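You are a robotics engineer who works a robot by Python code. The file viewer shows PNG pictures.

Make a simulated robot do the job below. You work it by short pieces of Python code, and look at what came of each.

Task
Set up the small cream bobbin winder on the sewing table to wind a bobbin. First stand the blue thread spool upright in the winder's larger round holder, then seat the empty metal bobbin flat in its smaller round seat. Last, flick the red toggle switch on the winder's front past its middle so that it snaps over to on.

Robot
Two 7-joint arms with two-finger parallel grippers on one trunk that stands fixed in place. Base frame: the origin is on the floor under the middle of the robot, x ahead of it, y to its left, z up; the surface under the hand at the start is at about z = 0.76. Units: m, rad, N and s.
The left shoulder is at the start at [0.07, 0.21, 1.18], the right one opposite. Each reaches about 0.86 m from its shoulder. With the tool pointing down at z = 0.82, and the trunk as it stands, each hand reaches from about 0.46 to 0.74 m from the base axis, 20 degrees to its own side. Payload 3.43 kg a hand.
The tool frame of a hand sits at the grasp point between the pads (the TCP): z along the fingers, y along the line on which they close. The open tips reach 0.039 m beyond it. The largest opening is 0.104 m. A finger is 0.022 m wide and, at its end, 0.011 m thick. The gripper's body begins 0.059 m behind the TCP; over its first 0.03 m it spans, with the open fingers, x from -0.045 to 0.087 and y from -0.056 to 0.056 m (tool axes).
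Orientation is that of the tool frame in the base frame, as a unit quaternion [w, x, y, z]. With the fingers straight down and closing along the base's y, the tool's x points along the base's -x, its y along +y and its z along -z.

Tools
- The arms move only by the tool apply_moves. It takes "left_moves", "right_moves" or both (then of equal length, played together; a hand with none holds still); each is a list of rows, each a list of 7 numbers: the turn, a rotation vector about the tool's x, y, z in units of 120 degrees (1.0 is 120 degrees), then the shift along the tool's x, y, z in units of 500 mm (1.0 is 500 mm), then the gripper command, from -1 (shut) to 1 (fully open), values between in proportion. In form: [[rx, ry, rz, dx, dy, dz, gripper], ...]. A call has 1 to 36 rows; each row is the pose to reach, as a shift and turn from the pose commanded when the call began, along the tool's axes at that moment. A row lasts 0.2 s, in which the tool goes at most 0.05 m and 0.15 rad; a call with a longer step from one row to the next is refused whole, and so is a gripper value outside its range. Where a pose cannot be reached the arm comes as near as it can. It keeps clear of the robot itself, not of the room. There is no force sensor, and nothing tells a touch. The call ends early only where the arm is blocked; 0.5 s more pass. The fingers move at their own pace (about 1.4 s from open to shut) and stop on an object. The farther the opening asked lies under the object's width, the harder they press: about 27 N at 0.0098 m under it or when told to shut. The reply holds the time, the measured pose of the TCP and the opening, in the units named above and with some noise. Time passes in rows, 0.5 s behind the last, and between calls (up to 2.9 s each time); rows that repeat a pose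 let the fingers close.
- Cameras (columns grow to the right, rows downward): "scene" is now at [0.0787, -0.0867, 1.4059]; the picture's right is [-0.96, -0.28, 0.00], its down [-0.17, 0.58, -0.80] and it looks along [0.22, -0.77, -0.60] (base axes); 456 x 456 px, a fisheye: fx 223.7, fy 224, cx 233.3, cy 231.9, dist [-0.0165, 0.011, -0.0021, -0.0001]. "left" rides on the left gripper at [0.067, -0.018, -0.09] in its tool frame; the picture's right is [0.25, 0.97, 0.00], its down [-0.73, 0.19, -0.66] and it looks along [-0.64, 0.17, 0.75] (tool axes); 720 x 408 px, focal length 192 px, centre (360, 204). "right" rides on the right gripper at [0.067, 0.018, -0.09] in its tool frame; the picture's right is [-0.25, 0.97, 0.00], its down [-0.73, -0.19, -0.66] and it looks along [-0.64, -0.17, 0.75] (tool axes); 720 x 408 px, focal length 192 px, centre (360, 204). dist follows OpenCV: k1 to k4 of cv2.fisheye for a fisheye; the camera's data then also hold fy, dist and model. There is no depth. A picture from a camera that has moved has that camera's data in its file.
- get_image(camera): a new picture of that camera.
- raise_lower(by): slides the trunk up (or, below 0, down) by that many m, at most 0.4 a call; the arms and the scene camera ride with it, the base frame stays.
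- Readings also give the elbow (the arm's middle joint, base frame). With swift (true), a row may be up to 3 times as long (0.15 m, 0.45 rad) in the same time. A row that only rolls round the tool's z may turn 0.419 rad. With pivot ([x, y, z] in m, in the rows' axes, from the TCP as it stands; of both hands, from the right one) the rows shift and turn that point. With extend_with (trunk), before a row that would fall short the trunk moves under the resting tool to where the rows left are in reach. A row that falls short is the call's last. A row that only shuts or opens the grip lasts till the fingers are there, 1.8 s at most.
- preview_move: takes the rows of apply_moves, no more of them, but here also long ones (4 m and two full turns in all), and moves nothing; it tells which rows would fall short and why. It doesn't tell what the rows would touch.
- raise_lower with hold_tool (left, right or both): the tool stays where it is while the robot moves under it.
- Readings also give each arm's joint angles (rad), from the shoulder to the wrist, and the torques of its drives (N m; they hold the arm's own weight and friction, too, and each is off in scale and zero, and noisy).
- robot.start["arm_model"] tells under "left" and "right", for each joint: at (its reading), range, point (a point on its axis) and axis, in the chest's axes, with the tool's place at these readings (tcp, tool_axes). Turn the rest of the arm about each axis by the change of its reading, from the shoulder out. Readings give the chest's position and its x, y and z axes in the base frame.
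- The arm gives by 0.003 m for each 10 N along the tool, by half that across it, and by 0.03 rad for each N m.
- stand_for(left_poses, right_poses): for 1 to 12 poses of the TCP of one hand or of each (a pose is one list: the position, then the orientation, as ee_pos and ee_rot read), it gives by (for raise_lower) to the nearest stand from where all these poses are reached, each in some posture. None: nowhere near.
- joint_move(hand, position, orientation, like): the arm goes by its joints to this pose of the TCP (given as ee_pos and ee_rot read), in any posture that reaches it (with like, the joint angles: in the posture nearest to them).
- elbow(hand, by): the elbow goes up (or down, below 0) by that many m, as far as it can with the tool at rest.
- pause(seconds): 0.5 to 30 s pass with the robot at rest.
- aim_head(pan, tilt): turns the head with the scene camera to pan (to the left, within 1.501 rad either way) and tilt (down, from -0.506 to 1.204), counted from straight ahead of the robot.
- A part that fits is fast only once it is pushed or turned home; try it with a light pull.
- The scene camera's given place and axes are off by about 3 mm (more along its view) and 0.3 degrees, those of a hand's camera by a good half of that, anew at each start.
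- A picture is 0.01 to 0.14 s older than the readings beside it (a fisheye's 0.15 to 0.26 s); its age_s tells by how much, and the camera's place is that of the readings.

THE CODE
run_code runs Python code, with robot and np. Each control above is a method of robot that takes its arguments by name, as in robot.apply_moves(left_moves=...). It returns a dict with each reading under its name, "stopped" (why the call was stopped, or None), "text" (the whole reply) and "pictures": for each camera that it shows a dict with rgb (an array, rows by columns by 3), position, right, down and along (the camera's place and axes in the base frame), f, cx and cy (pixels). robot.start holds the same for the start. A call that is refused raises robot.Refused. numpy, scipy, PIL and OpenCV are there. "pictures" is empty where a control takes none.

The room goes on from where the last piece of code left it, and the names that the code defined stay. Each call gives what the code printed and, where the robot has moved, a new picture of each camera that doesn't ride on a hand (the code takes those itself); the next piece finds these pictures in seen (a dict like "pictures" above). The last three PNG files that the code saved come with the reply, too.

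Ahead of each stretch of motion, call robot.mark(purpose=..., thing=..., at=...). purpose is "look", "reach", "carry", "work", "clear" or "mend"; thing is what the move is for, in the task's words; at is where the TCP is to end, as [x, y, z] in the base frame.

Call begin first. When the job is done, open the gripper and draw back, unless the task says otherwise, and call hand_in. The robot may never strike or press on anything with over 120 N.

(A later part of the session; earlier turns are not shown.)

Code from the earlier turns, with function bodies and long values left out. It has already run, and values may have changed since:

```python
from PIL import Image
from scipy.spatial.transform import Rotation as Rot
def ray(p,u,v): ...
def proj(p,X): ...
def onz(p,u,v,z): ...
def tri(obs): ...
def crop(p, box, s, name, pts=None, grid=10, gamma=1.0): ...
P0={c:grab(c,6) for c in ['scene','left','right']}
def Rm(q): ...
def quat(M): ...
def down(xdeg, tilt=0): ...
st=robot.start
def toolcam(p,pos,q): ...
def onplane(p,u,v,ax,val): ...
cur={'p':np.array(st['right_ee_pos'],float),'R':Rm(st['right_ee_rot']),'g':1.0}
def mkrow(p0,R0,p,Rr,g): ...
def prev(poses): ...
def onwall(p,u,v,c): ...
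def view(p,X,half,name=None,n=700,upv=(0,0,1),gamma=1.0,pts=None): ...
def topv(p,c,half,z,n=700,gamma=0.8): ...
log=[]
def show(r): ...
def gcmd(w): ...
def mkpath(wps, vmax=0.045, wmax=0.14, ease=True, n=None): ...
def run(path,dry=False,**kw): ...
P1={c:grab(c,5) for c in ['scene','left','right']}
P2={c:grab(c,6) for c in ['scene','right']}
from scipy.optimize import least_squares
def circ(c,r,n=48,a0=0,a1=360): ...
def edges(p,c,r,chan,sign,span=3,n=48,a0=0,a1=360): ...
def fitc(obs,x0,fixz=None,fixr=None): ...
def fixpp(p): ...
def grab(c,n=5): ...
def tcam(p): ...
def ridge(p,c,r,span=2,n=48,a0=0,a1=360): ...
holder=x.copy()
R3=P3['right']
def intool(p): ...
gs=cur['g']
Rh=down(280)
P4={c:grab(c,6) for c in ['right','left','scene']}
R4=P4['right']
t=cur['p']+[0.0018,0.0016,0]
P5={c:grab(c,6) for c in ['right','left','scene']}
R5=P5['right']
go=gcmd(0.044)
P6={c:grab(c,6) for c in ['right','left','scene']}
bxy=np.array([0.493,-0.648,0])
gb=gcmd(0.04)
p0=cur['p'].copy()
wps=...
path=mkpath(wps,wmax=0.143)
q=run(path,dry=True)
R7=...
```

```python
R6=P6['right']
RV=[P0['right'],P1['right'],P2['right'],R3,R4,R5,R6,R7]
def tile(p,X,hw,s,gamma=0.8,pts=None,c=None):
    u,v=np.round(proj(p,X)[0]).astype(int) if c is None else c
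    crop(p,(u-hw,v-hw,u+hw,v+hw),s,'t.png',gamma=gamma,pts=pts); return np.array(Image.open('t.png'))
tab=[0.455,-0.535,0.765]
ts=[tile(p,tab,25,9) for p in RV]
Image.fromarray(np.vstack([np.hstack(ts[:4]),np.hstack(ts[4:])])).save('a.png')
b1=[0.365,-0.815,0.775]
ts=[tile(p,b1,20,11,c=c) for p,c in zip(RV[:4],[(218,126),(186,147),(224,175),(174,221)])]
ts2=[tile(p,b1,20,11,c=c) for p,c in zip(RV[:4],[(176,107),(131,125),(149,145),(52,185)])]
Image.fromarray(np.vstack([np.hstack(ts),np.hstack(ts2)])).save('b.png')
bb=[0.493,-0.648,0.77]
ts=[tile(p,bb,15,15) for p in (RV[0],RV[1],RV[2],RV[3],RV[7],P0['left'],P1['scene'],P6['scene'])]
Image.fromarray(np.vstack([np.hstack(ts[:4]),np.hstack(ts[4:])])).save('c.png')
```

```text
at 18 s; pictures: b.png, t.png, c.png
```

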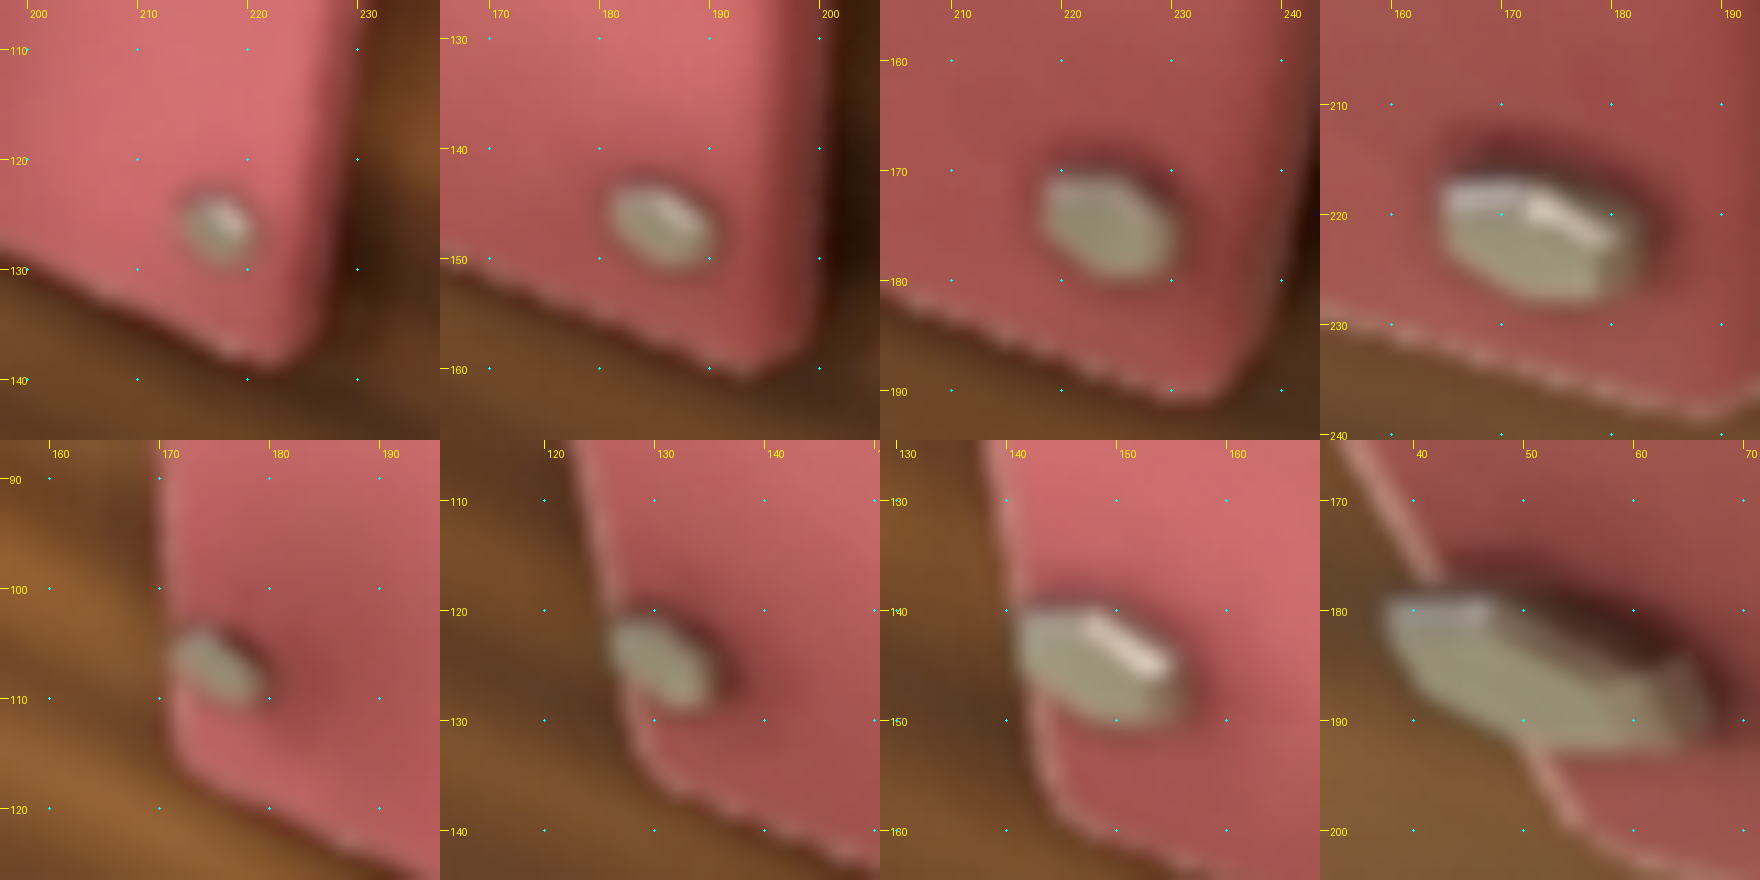

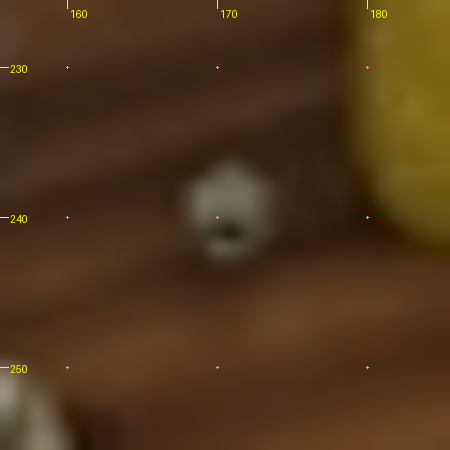

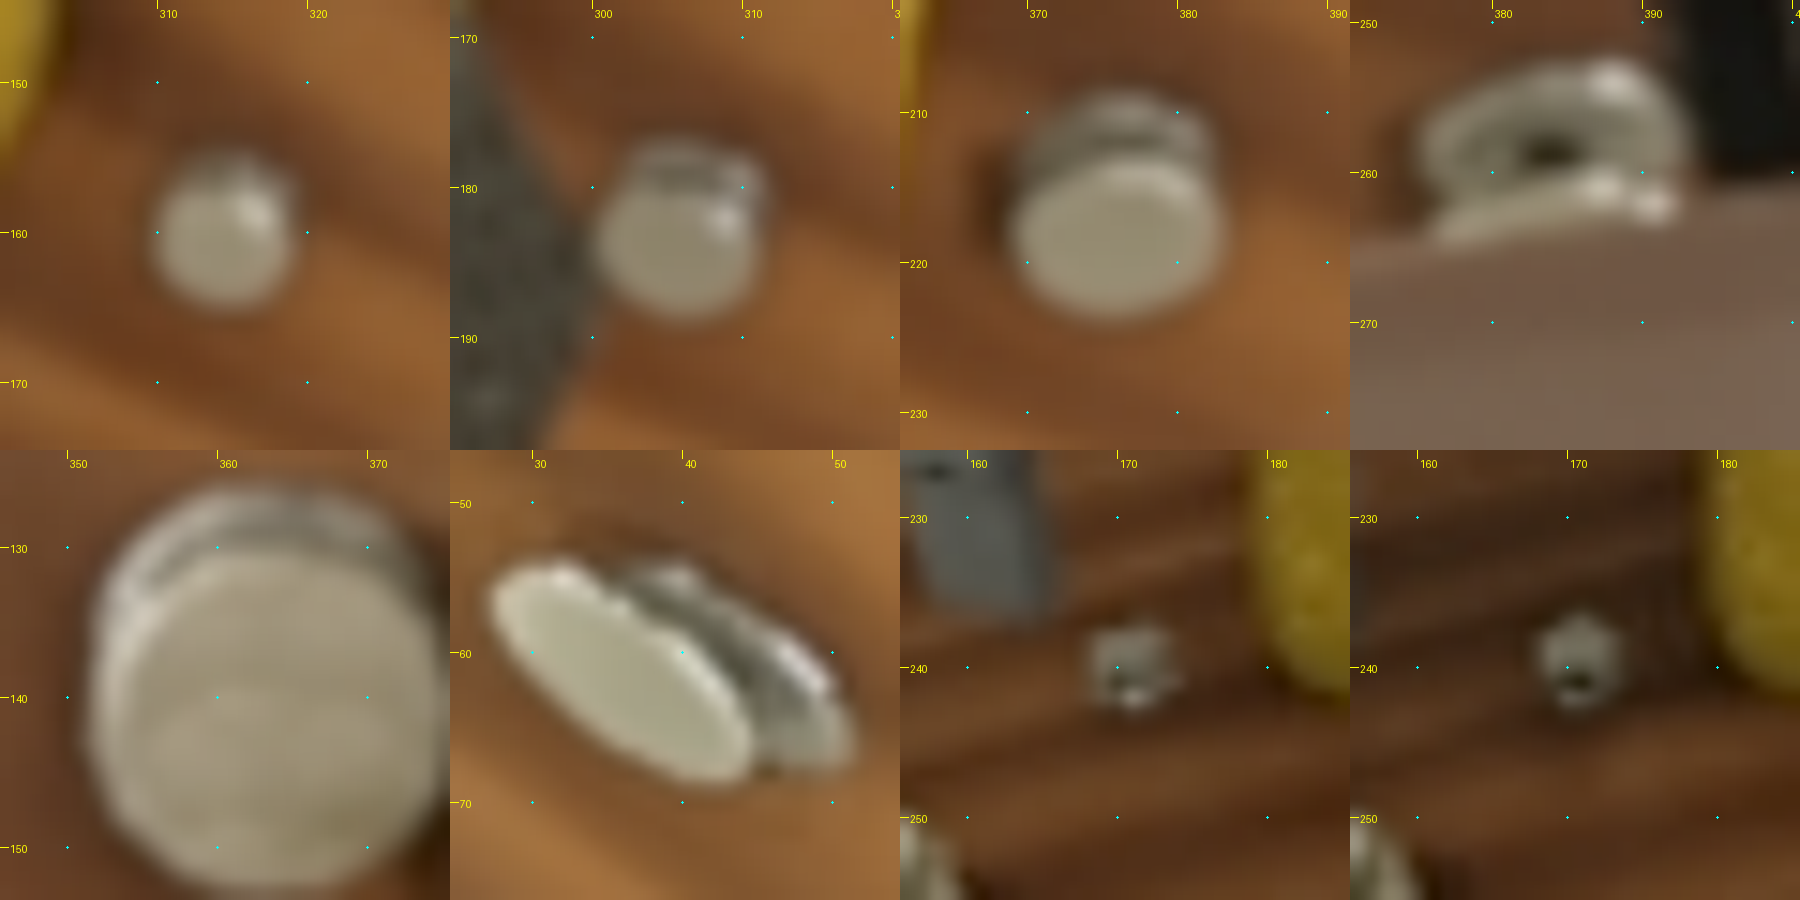

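View /workdir/runs/start0/a.png

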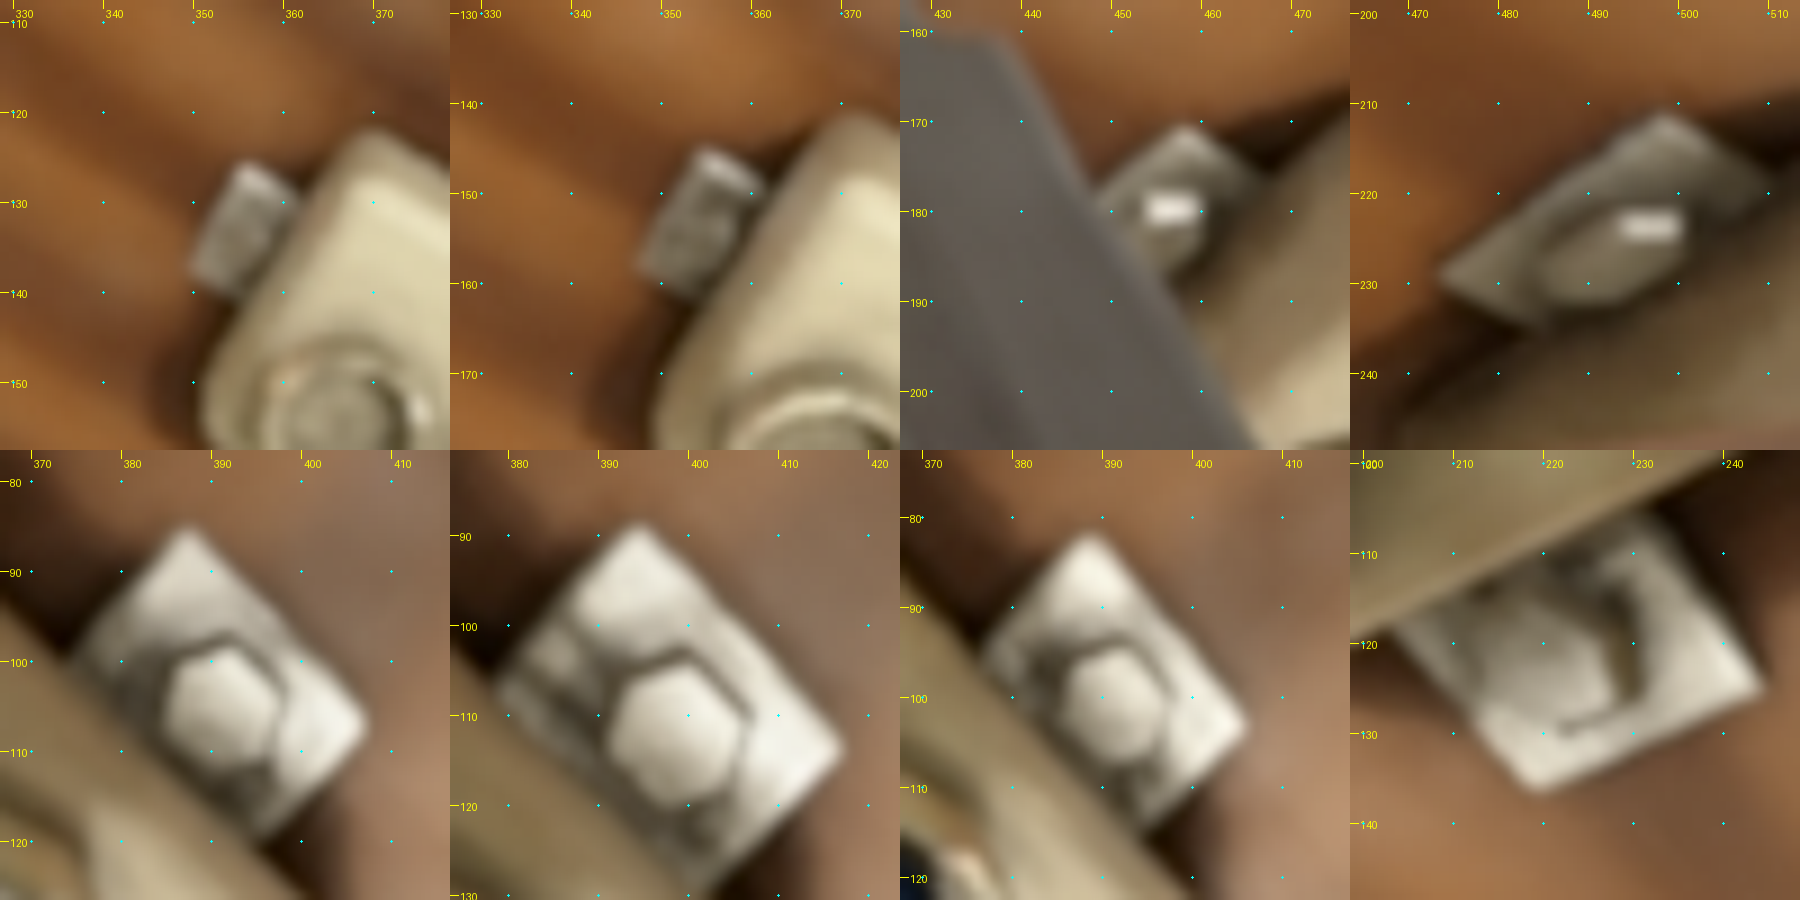

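```python
CT=np.array([[-0.2538,0.9673,0],[-0.7292,-0.1913,-0.657],[-0.6355,-0.1667,0.7539]]).T
CT=Rot.from_matrix(CT).as_matrix(); CP=np.array([0.067,0.018,-0.09])
# right views: picture, reading, command
V={}
def addview(name,p,rd,cmdp,cmdR):
    a,M=tcam(p); rp=np.array(rd['right_ee_pos']); rR=Rm(rd['right_ee_rot'])
    pos=(a+rp+ (cmdp if cmdp is not None else rp))/3
    Rr=Rot.from_matrix([Rot.from_matrix(M).as_matrix(),rR,cmdR]).mean(weights=[1,1,0.5]).as_matrix()
    V[name]=dict(p=p,kind='R',pos=pos,R=Rr,cmd=cmdp)
addview('R0',RV[0],st,None,down(180))
addview('R1',RV[1],{'right_ee_pos':[0.363,-0.4978,1.0125],'right_ee_rot':[0,0,1,0.001]},np.array([0.3632,-0.4984,1.0127]),down(180))
cm=[([0.345,-0.639,0.895],180),([0.3495,-0.6458,0.808],180),([0.4908,-0.517,0.883],280),([0.4926,-0.5154,0.8487],280),([0.4926,-0.5164,0.9037],283),([0.493,-0.648,0.845],399)]
for i,(c,a) in enumerate(cm): addview('R%d'%(i+2),RV[i+2],log[i],np.array(c),down(a))
for n,p in [('L0',P0['left']),('L1',P1['left']),('L4',P4['left'])]: V[n]=dict(p=p,kind='L')
for n,p in [('S0',P0['scene']),('S1',P1['scene']),('S6',P6['scene'])]: V[n]=dict(p=p,kind='S')
PT={'tabF':{'R0':(355.5,125.3),'R1':(354.8,144.5),'R2':(458.2,170.3),'R3':(498.7,211),'R4':(407.8,107),'R5':(417.8,113.8),'R6':(406.5,103.3),'R7':(219.3,137),'L0':(102,46.7),'L1':(31.5,50.7)},
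'tabB':{'R0':(349.3,138.3),'R1':(346.8,158.5),'R3':(473,229),'R4':(387.3,84.5),'R5':(394.5,88),'R6':(388.5,81.3),'R7':(244.8,125)},
'bolt':{'R4':(391.3,105.3),'R5':(398.5,112.2),'R6':(391.3,100.7),'R7':(219.5,121.5),'R3':(492.5,227.5)},
'pb1':{'R0':(217,126.7),'R1':(185.5,147.3),'R2':(224,175.7),'R3':(172.3,223.3)},
'pb2':{'R0':(175.3,107.3),'R1':(130.5,125.2),'R2':(148,145.5),'R3':(51,186.8)},
'conetop':{'R0':(265.8,166.7),'R2':(321,265.3),'S0':(190,231.5)}}
lum=lambda a:a.mean(2); blue=lambda a:a[...,2]
def autoc(n,uv,z,r,fn,**k):
    p=V[n]['p']; c=onz(p,uv[0],uv[1],z)
    for it in range(2):
        E=fn(p,c,r,**k)
        if k.get('a1',360)-k.get('a0',0)>=360: c=fitc([(p,E)],np.r_[c,r],fixz=z)[0][:3]
    return E
ed=lambda p,c,r,**k: edges(p,c,r,blue,-1,**k)
def far(n,c): 
    a=np.degrees(np.arctan2(*(np.array(c[:2])-V[n]['p']['position'][:2])[::-1])); return a
CI={}
CI['holder']={n:ridge(V[n]['p'],holder[:3],0.019) for n in ['R0','R1','L0','L1','L4']}
CI['holder']['R2']=ridge(RV[2],[0.4883,-0.5154,0.8172],0.019,a0=30,a1=220,n=24)
CI['spool0']={'R0':autoc('R0',(281.3,101.4),0.81,0.0147,ed),'R1':autoc('R1',(260.5,119),0.81,0.0147,ed),'R2':autoc('R2',(353.8,140),0.81,0.0144,ed)}
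CI['spool1']={'R6':autoc('R6',(359.7,148.5),0.851,0.0142,ed)}
p=R7; mask=(p['rgb'][40:135,0:110].min(2)>190); yy,xx=np.nonzero(mask); print(xx.mean(),yy.mean()+40)
c=np.mean([onz(p,u,v+40,0.851) for u,v in zip(xx[::10],yy[::10])],0)
a=far('R7',c); CI['spool1']['R7']=edges(p,c,0.0142,blue,-1,span=8,a0=a-90,a1=a+90,n=24)
CI['bob']={}
for n,uv in [('R0',(314.4,160.6)),('R1',(305.7,184)),('R2',(375.8,218.5)),('R7',(364,141.7)),('L0',(36,61.5))]:
    a=far(n,bb); CI['bob'][n]=autoc(n,uv,0.773,0.0103,ed,a0=a-95,a1=a+95,n=20,span=2)
CI['bobfoot']={}
for n,uv in [('R2',(375.8,218.5)),('R7',(364,141.7)),('L0',(36,61.5))]:
    a=far(n,bb)+180; c=onz(V[n]['p'],*uv,0.773); c[2]=0.762
    CI['bobfoot'][n]=edges(V[n]['p'],c,0.0103,blue,-1,a0=a-55,a1=a+55,n=10,span=2)
CI['bobfoot']['R3']=np.array([(374.8,257.5),(378.5,254.3),(384,252.5),(389,252.5),(392.5,255.5)])
CC={'bob':{'S0':(174.8,257.8),'S1':(170.7,239.2),'S6':(170.7,238.9)},'spool0':{'S0':(205.9,259.4)},'holder':{'S0':(158.3,273.7)}}
ts=[]
for k in ['bob','bobfoot','spool1']:
    for n,E in CI[k].items():
        c=np.round(E.mean(0)).astype(int); hw=20 if n!='R7' or k!='spool1' else 50
        c[0]=max(c[0],hw)
        ts.append(tile(V[n]['p'],None,hw,200//hw,c=c,pts=E))
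ts+= [ts[0]*0]*(12-len(ts))
Image.fromarray(np.vstack([np.hstack(ts[i:i+4]) for i in (0,4,8)])).save('a.png')
```

```text
50.342689773004636 86.05223334146936
Traceback (most recent call last):
  File "code21", line 43, in <module>
    a=far(n,bb); CI['bob'][n]=autoc(n,uv,0.773,0.0103,ed,a0=a-95,a1=a+95,n=20,span=2)
                              ~~~~~^^^^^^^^^^^^^^^^^^^^^^^^^^^^^^^^^^^^^^^^^^^^^^^^^^
TypeError: autoc() got multiple values for argument 'n'
at 18 s; pictures: none, as the robot has not moved
```

```python
def autoc(nm,uv,z,r,fn,**k):
    p=V[nm]['p']; c=onz(p,uv[0],uv[1],z)
    for it in range(2):
        E=fn(p,c,r,**k)
        if k.get('a1',360)-k.get('a0',0)>=360: c=fitc([(p,E)],np.r_[c,r],fixz=z)[0][:3]
    return E
CI['bob']={}
for n,uv in [('R0',(314.4,160.6)),('R1',(305.7,184)),('R2',(375.8,218.5)),('R7',(364,141.7)),('L0',(36,61.5))]:
    a=far(n,bb); CI['bob'][n]=autoc(n,uv,0.773,0.0103,ed,a0=a-95,a1=a+95,n=20,span=2)
CI['bobfoot']={}
for n,uv in [('R2',(375.8,218.5)),('R7',(364,141.7)),('L0',(36,61.5))]:
    a=far(n,bb)+180; c=onz(V[n]['p'],*uv,0.773); c[2]=0.762
    CI['bobfoot'][n]=edges(V[n]['p'],c,0.0103,blue,-1,a0=a-55,a1=a+55,n=10,span=2)
CI['bobfoot']['R3']=np.array([(374.8,257.5),(378.5,254.3),(384,252.5),(389,252.5),(392.5,255.5)])
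CC={'bob':{'S0':(174.8,257.8),'S1':(170.7,239.2),'S6':(170.7,238.9)},'spool0':{'S0':(205.9,259.4)},'holder':{'S0':(158.3,273.7)}}
ts=[]
for k in ['bob','bobfoot','spool1']:
    for n,E in CI[k].items():
        c=np.round(E.mean(0)).astype(int); hw=20 if n!='R7' or k!='spool1' else 50
        c[0]=max(c[0],hw)
        ts.append(tile(V[n]['p'],None,hw,200//hw,c=c,pts=E))
ts+= [ts[0]*0]*(12-len(ts))
Image.fromarray(np.vstack([np.hstack(ts[i:i+4]) for i in (0,4,8)])).save('a.png')
```

```text
at 18 s; pictures: t.png, a.png
```

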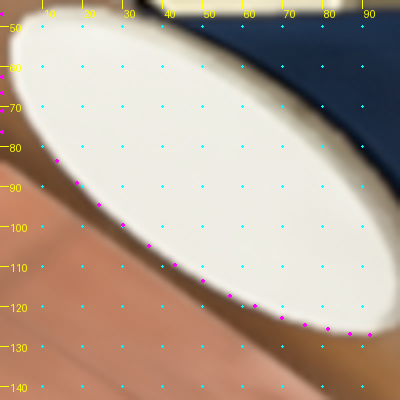

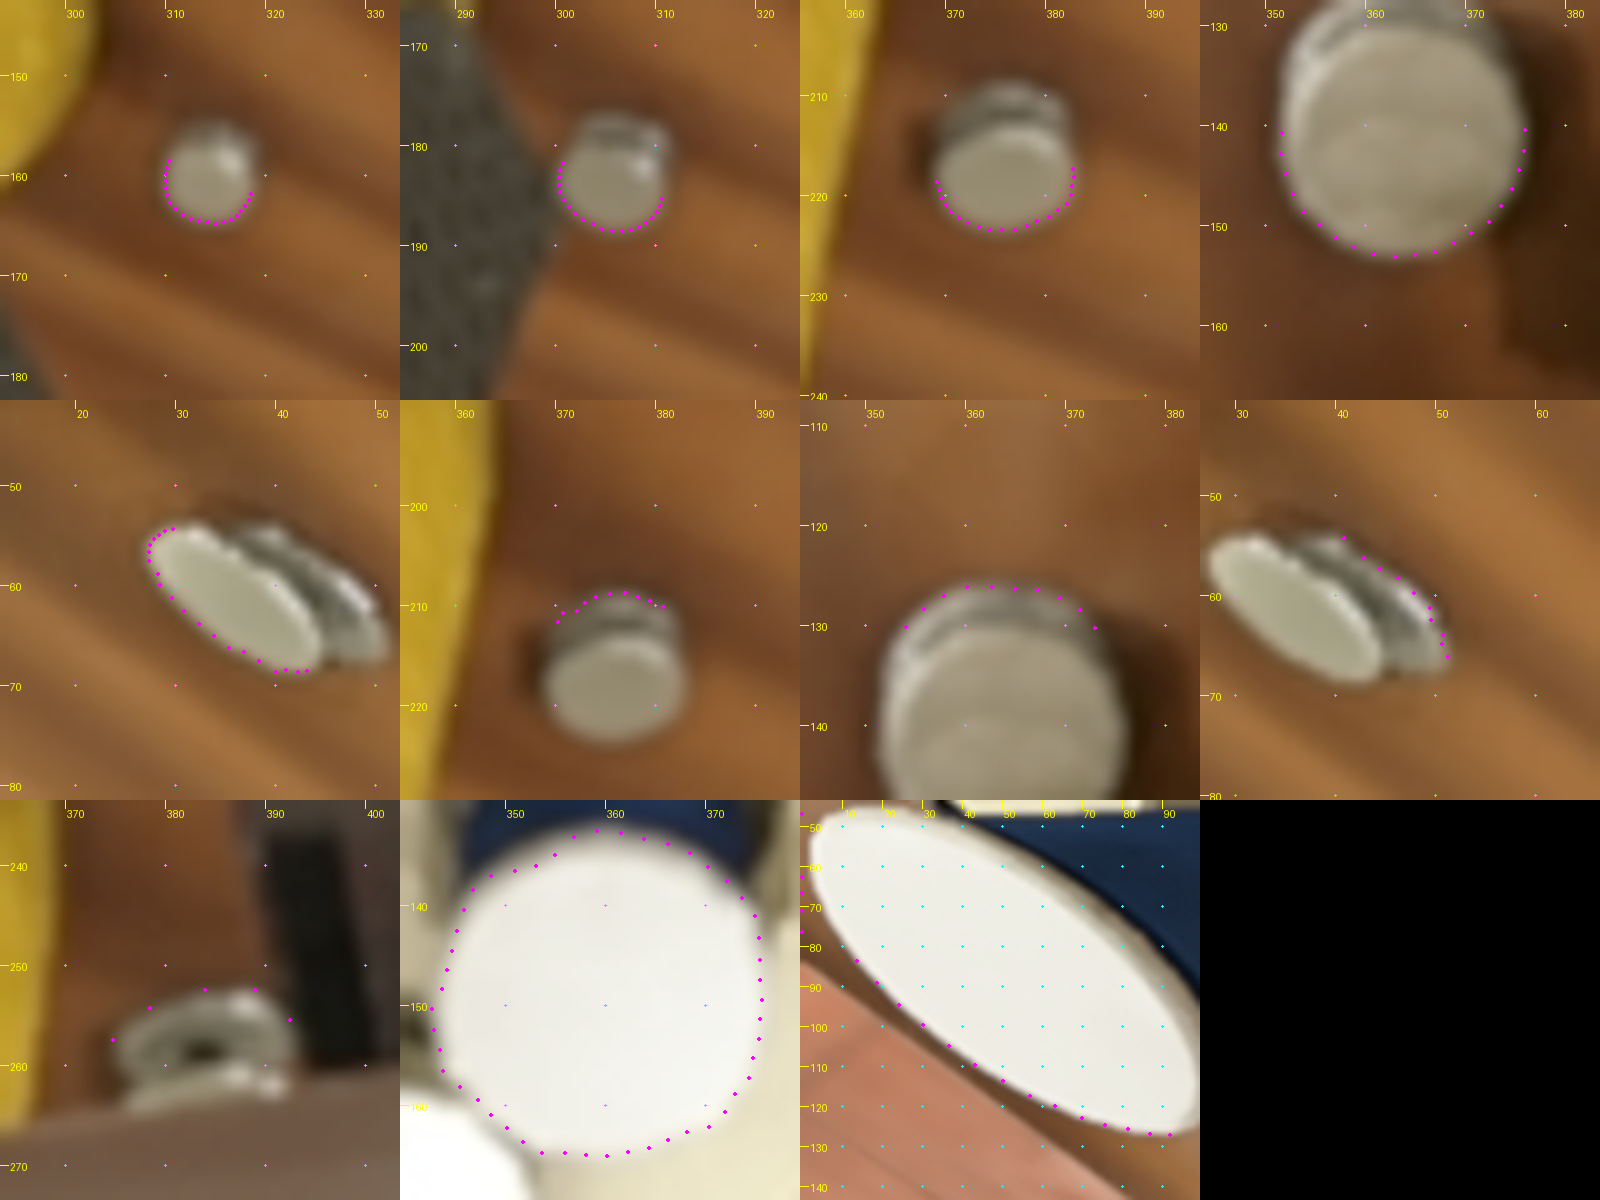

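```python
E=CI['spool1']['R7']; CI['spool1']['R7']=np.vstack([E[E[:,0]>5],[(1.7,57),(3.8,68),(8,76)]])
def farhalf(n,E,z,lim=100):
    p=V[n]['p']; Q=np.array([onz(p,u,v,z) for u,v in E]); c=Q.mean(0); d=c[:2]-p['position'][:2]; d/=np.linalg.norm(d)
    q=Q[:,:2]-c[:2]; return E[(q@d)/np.linalg.norm(q,axis=1)>np.cos(np.radians(lim))]
if len(CI['spool1']['R6'])>40:
    CI['spool1']['R6']=farhalf('R6',CI['spool1']['R6'],0.85)
    for n in CI['spool0']: CI['spool0'][n]=farhalf(n,CI['spool0'][n],0.81)
# finger pad corners: (u,v,side,xsign,opening,key)
FI=[(289.5,165,-1,1,0.1041,'open'),(300.7,186,-1,-1,0.1041,'open'),(433.3,128,1,1,0.1041,'open'),(433.5,158,1,-1,0.1041,'open'),
(314.5,163,-1,1,0.060,'60'),(324.5,186.5,-1,-1,0.060,'60'),(402,141,1,1,0.060,'60'),
(326.3,162.7,-1,1,0.0409,'41'),(336.2,187,-1,-1,0.0409,'41'),(386.8,146.7,1,1,0.0409,'41'),
(337,161.8,-1,1,0.0263,'26'),(377.3,152,1,1,0.0263,'26')]
def BA(verbose=True):
    par={}; 
    def add(k,v): par[k]=np.atleast_1d(np.array(v,float))
    for k in 'RLS': add('m'+k,np.zeros(6))
    for n in V: add('e'+n,np.zeros(6))
    for k,o in PT.items(): add(k,tri([(V[n]['p'],*uv) for n,uv in o.items()])[0])
    for k,v in INIT.items(): add(k,v)
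    add('padw',0.01); add('bias',0.0)
    for k in set(f[5] for f in FI): add('z'+k,0.03)
    keys=list(par); idx={}; i=0
    for k in keys: idx[k]=slice(i,i+len(par[k])); i+=len(par[k])
    x0=np.concatenate([par[k] for k in keys])
    def cams(x):
        C={}
        for n,v in V.items():
            m=x[idx['m'+v['kind']]]; e=x[idx['e'+n]]; p=v['p']; q={k:p[k] for k in p if k!='rgb'}; q['rgb']=p['rgb']
            if v['kind']=='R':
                M=Rot.from_rotvec(e[3:]).as_matrix()@v['R']; pos=v['pos']+e[:3]
                A=M@Rot.from_rotvec(m[3:]).as_matrix()@CT; q['position']=pos+M@(CP+m[:3]); q['tcp']=pos; q['M']=M
            else:
                A=Rot.from_rotvec(m[3:]+e[3:]).as_matrix()@np.array([p['right'],p['down'],p['along']]).T; q['position']=p['position']+m[:3]+e[:3]
            q['right'],q['down'],q['along']=A.T; C[n]=q
        m=x[idx['mR']]; A=Rot.from_rotvec(m[3:]).as_matrix()@CT
        C['T']=dict(position=CP+m[:3],right=A[:,0],down=A[:,1],along=A[:,2],f=191.5,cx=359.5,cy=203.5)
        return C
    def getc(x,k):
        v=x[idx[k]]
        if k in SHARE: b=x[idx[SHARE[k]]]; return np.array([b[0],b[1],v[0],b[3] if len(v)==1 else v[1]])
        return v
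    def res(x,lab=False):
        C=cams(x); o=[]; L_=[]
        def put(l,v): o.append(np.atleast_1d(v)); L_.append(l)
        for k in 'RLS':
            m=x[idx['m'+k]]; s=(0.003,0.005) if k=='S' else (0.0017,0.003); put('m'+k,np.r_[m[:3]/s[0],m[3:]/s[1]])
        for n,v in V.items():
            e=x[idx['e'+n]]; s=0.0006 if v['kind']=='R' else 0.001; put('e'+n,np.r_[e[:3]/s,e[3:]/0.002])
        for k,ob in PT.items():
            for n,uv in ob.items(): put(k+n,(proj(C[n],x[idx[k]])[0]-uv)/0.5)
        for k,ob in CC.items():
            for n,uv in ob.items(): put(k+n,(proj(C[n],getc(x,k)[:3])[0]-uv)/0.5)
        for k,ob in CI.items():
            c=getc(x,k)
            for n,E in ob.items():
                p=C[n]; d=((E[:,0]-p['cx'])/p['f'])[:,None]*p['right']+((E[:,1]-p['cy'])/p['f'])[:,None]*p['down']+p['along']
                Q=p['position']+d*((c[2]-p['position'][2])/d[:,2])[:,None]; a=np.arctan2(Q[:,1]-c[1],Q[:,0]-c[0])
                f=lambda a,r:proj(p,np.c_[c[0]+r*np.cos(a),c[1]+r*np.sin(a),np.full(len(a),c[2])])
                u=f(a,c[3]); t=f(a+0.01,c[3])-u; t/=np.linalg.norm(t,axis=1)[:,None]; nn=np.c_[-t[:,1],t[:,0]]
                nn*=np.sign(((f(a,c[3]*1.1)-u)*nn).sum(1))[:,None]
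                b=x[idx['bias']][0] if k.startswith(('bob','spool')) else 0
                put(k+n,(((E-u)*nn).sum(1)-b)/(0.3*np.sqrt(max(len(E)/4,1))))
        for u,v,s,xs,wd,key in FI:
            put('f'+key,(proj(C['T'],[xs*x[idx['padw']][0],s*wd/2,x[idx['z'+key]][0]])[0]-(u,v))/0.7)
        put('zopen',(x[idx['zopen']]-0.039)/0.0006); put('padw',(x[idx['padw']]-0.0102)/0.0006); put('bias',x[idx['bias']]/0.2)
        put('spr',(x[idx['spool0']][3]-x[idx['spool1']][3])/0.0001)
        if lab: return dict(zip(L_,o))
        return np.concatenate(o)
    s=least_squares(res,x0,x_scale=1e-3,loss='soft_l1',f_scale=2)
    sd=np.sqrt(np.diag(np.linalg.inv(s.jac.T@s.jac)))
    if verbose:
        for k in keys:
            if not k.startswith('e') or k[1]=='R': print(k,s.x[idx[k]],'+-',sd[idx[k]][:4])
        print('cost',2*s.cost,len(s.fun)-len(x0)); print({k:round(float(np.linalg.norm(v)),1) for k,v in res(s.x,True).items() if np.linalg.norm(v)>2.2})
    return {k:s.x[idx[k]] for k in keys},cams(s.x)
INIT={'holder':[0.4895,-0.5155,0.8172,0.019],'spool0':[0.348,-0.644,0.81,0.0144],'spool1':[0.49,-0.515,0.851,0.0144],'bob':[0.492,-0.648,0.773,0.0103],'bobfoot':[0.762]}
SHARE={'bobfoot':'bob'}
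B,C=BA()
print('R7 tcp',C['R7']['tcp'],'cmd',cur['p'])
```

```text
mR [-0.0005 -0.0009  0.0016  0.0007  0.0027 -0.0006] +- [0.0004 0.0003 0.0008 0.0016]
mL [ 0.0007  0.0009 -0.0008  0.0013 -0.      0.0003] +- [0.0013 0.0015 0.0015 0.0022]
mS [-0.0006  0.0004 -0.0011  0.0046  0.0016 -0.0031] +- [0.0026 0.0027 0.0028 0.0037]
eR0 [-0.      0.     -0.0004  0.0005  0.0003 -0.0003] +- [0.0005 0.0005 0.0006 0.0015]
eR1 [-0.0004 -0.0003  0.0001 -0.0009  0.0008 -0.    ] +- [0.0005 0.0005 0.0005 0.0016]
eR2 [ 0.     -0.0001 -0.0001 -0.0001  0.0006  0.0006] +- [0.0004 0.0004 0.0004 0.0016]
eR3 [ 0.      0.0006  0.0003  0.0004 -0.0008  0.0007] +- [0.0004 0.0004 0.0005 0.0019]
eR4 [-0.     -0.0005 -0.0001 -0.0006  0.0001  0.0002] +- [0.0004 0.0004 0.0006 0.002 ]
eR5 [0.0001 0.     0.0001 0.     0.     0.0001] +- [0.0004 0.0004 0.0006 0.002 ]
eR6 [-0.0003 -0.0002  0.0001 -0.0001 -0.0002  0.0001] +- [0.0004 0.0004 0.0005 0.0019]
eR7 [ 0.0007  0.0003  0.0001 -0.      0.0001 -0.0011] +- [0.0005 0.0004 0.0005 0.0019]
tabF [ 0.4399 -0.5285  0.7608] +- [0.0004 0.0004 0.001 ]
tabB [ 0.4613 -0.55    0.7617] +- [0.0004 0.0004 0.0011]
bolt [ 0.4579 -0.5326  0.766 ] +- [0.0004 0.0004 0.0011]
pb1 [ 0.359  -0.8128  0.7846] +- [0.0009 0.0019 0.0018]
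pb2 [ 0.306  -0.8675  0.7834] +- [0.0007 0.0023 0.0019]
conetop [ 0.4308 -0.7005  0.8811] +- [0.0014 0.0011 0.0015]
holder [ 0.4908 -0.5157  0.8146  0.019 ] +- [0.0004 0.0004 0.001  0.0001]
spool0 [ 0.3474 -0.6456  0.8089  0.0137] +- [0.0005 0.0005 0.0013 0.0002]
spool1 [ 0.4921 -0.5163  0.8482  0.0136] +- [0.0004 0.0006 0.001  0.0002]
bob [ 0.4934 -0.6503  0.7696  0.0104] +- [0.0004 0.0004 0.0011 0.0002]
bobfoot [0.7593] +- [0.001]
padw [0.0106] +- [0.0002]
bias [0.3011] +- [0.1348]
z26 [0.0248] +- [0.0011]
zopen [0.0387] +- [0.0006]
z60 [0.031] +- [0.001]
z41 [0.0274] +- [0.001]
cost 131.8324284566451 565
{'holderL4': 4.2, 'spool1R6': 3.2, 'bobfootR3': 3.0}
R7 tcp [ 0.4933 -0.6469  0.845 ] cmd [ 0.493 -0.648  0.845]
at 18 s; pictures: none, as the robot has not moved
```

```python
seat=tri([(C['R0'],387,159.5),(C['R1'],392.5,185.7),(C['R2'],510,227.3),(C['L0'],134,106.3),(C['L1'],76,124.3),(C['R6'],338.5,170.3)]);print(seat)
s=seat[0]
def ov(s,ri=0.0125,ro=0.0152,zt=0.80,zf=0.803):
    return np.vstack([circ(s,ri,36),circ(s,ro,36),circ([s[0],s[1],zt],ro,36),circ([s[0],s[1],zf],ri,18)])
ims=[view(C[n],s,0.022,n=600,gamma=0.9,pts=ov(s)) for n in ['L0','L4','R2','R1','R6','R7']]
Image.fromarray(np.vstack([np.hstack(ims[:3]),np.hstack(ims[3:])])).save('a.png')
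cpts=np.vstack([circ([0.4308,-0.7005,0.868],0.024),circ([0.4308,-0.7005,0.76],0.037)])
Image.fromarray(np.hstack([view(C[n],[0.4308,-0.7005,0.82],0.08,n=600,gamma=0.7,pts=cpts) for n in ['R0','R2','R7']])).save('b.png')
```

```text
(array([ 0.5155, -0.4744,  0.8085]), [0.0014, 0.0012, 0.0007, 0.0007, 0.0006, 0.0013])
at 18 s; pictures: a.png, b.png
```

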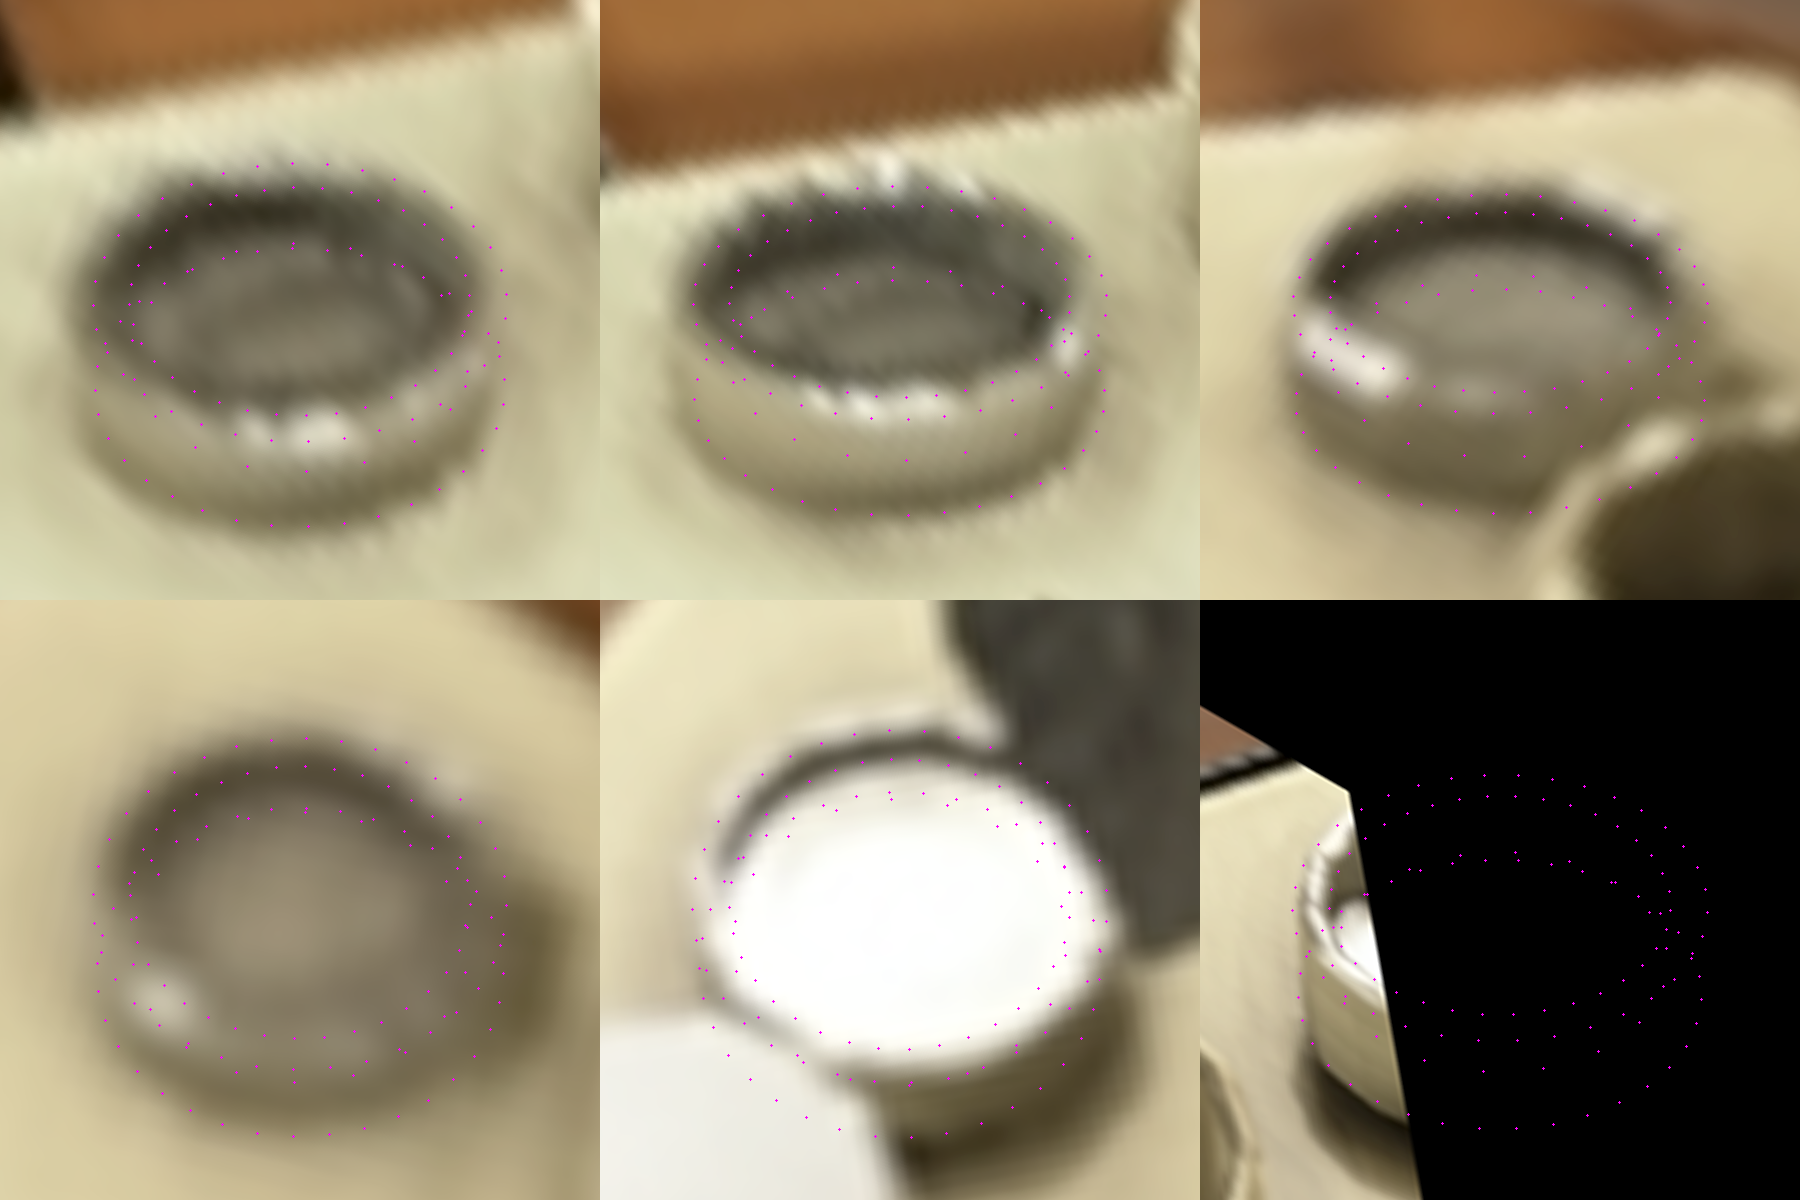

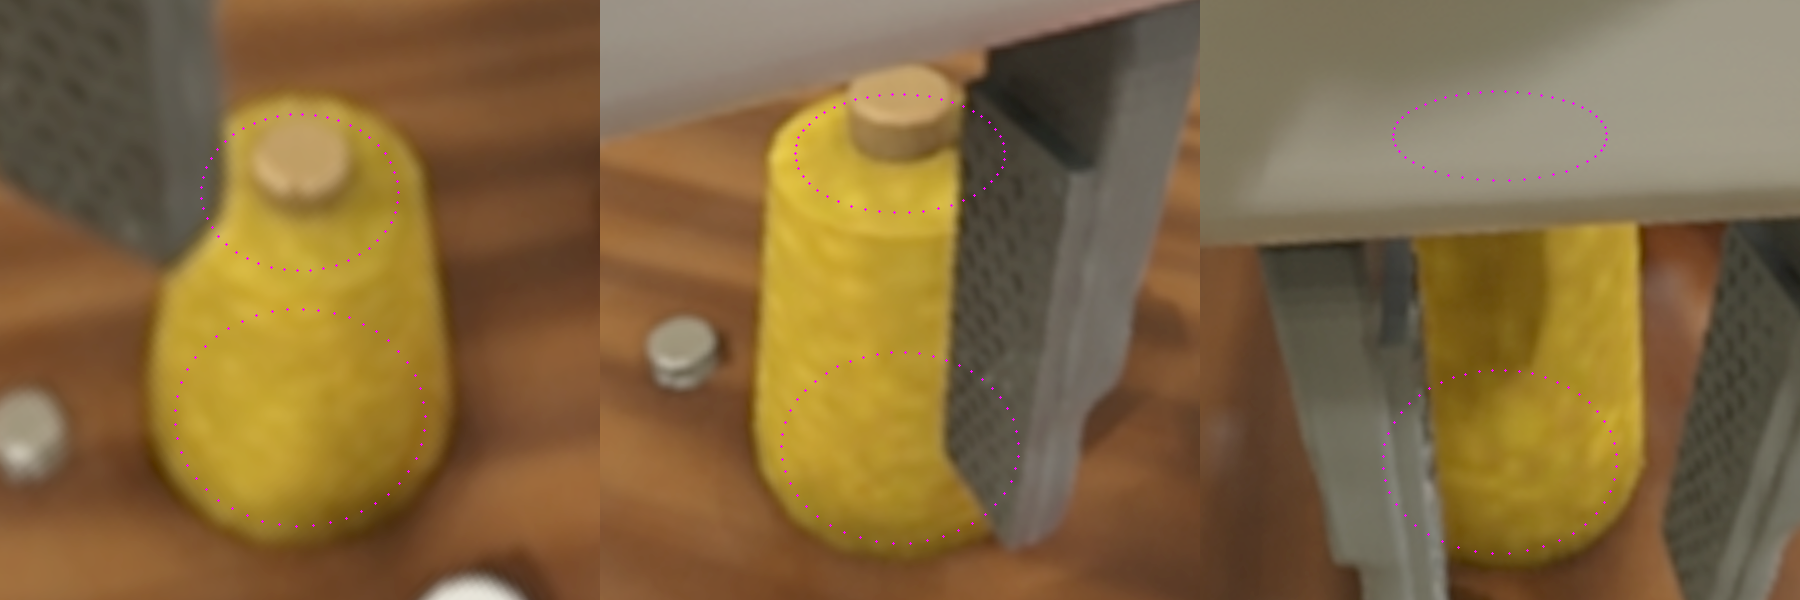

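```python
Rb=down(399,6)
xh=np.array([np.cos(np.radians(39)),np.sin(np.radians(39)),0])
Q=np.array([0.4934,-0.6503,0.7647])+0.001*xh
gp=Q-Rb@np.array([0,0,0.0237])-np.array([0.0003,0.0011,0])
print(gp)
robot.mark(purpose='reach',thing='empty metal bobbin',at=[float(v) for v in gp])
g2=gcmd(0.032)
path=[(gp+[0,0,0.045]+0.002*xh,down(399,4),gcmd(0.035)),(gp+[0,0,0.027]+0.002*xh,Rb,g2),(gp+[0,0,0.012]+0.001*xh,Rb,g2),(gp+[0,0,0.003],Rb,g2),(gp,Rb,g2)]
q=run(path,dry=True)
if 'every row' in q['text']:
    r=run(path)
    P8={c:grab(c,6) for c in ['right','scene']}
    R8=P8['right']; addview('R8',R8,r,cur['p'].copy(),cur['R'])
    print(tcam(R8)[0])
    crop(R8,(310,125,410,215),11,'a.png',gamma=0.7)
    Image.fromarray(R8['rgb']).resize((1440,816),Image.BICUBIC).save('b.png')
    Image.fromarray(view(P8['scene'],[0.47,-0.66,0.83],0.11,n=900,gamma=0.7)).save('c.png')
```

```text
[ 0.4958 -0.6492  0.7883]
5 right hand would fall short: row 3, 4, 5 (row 3: joint 1 at its end (1 is at the shoulder); short by 0.016 m and 0.0 rad; another posture of the arm reaches the last pose; with extend_with the robot looks for a place from which the rows are in reach)
at 18 s; pictures: scene
```

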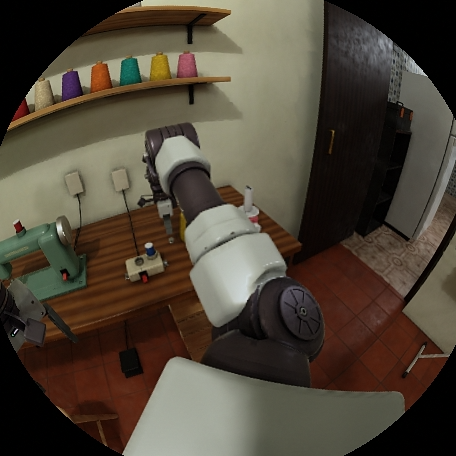

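```python
path=[(gp+[0,0,0.0565]+0.001*xh,down(399,3),gcmd(0.036)),(gp+[0,0,0.056]+0.001*xh,Rb,g2)]
q=run(path+[(gp+[0,0,0.04],Rb,g2)],dry=True)
if 'every row' in q['text']:
    r=run(path)
    r=robot.raise_lower(by=-0.045); show(r); cur['p']=cur['p']-[0,0,0.045]; print(cur['p'])
    P8={c:grab(c,6) for c in ['right','scene']}
    R8=P8['right']; addview('R8',R8,r,cur['p'].copy(),cur['R'])
    print(tcam(R8)[0])
    crop(R8,(310,125,410,215),11,'a.png',gamma=0.7)
    Image.fromarray(R8['rgb']).resize((1440,816),Image.BICUBIC).save('b.png')
    Image.fromarray(view(P8['scene'],[0.47,-0.66,0.83],0.11,n=900,gamma=0.7)).save('c.png')
```

```text
3 every row is in reach
{'stopped': None, 'clock': 18.6, 'right_ee_pos': [0.4977, -0.6474, 0.8455], 'right_ee_rot': [0.016, 0.941, 0.333, -0.049], 'right_gripper_width': 0.0322, 'right_joint angles': [-1.087, 2.484, -0.443, 0.946, 0.045, 1.012, -1.41], 'right_joint torques': [15.01, 8.01, -0.2, -3.11, 0.12, -0.09, 0.06], 'right_elbow': [0.3241, -0.4371, 1.1787], 'chest position': [0.0036, -0.003, 1.0789]}
cmd [ 0.4966 -0.6486  0.8443] err [0.0011 0.0012 0.0012] [ 0.0029  0.0004 -0.0006]
{'stopped': None, 'clock': 19.8, 'right_ee_pos': [0.4953, -0.6476, 0.8008], 'right_ee_rot': [0.016, 0.941, 0.333, -0.049], 'right_gripper_width': 0.0322, 'right_joint angles': [-1.091, 2.482, -0.436, 0.946, 0.037, 1.012, -1.415], 'right_joint torques': [14.82, 7.72, -0.16, -3.78, 0.15, 0.07, 0.08], 'right_elbow': [0.3258, -0.4372, 1.1378], 'chest position': [0.0041, -0.0037, 1.0363]}
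[ 0.4966 -0.6486  0.7993]
[ 0.4961 -0.6466  0.8003]
at 20 s; pictures: scene, a.png, b.png, c.png
```

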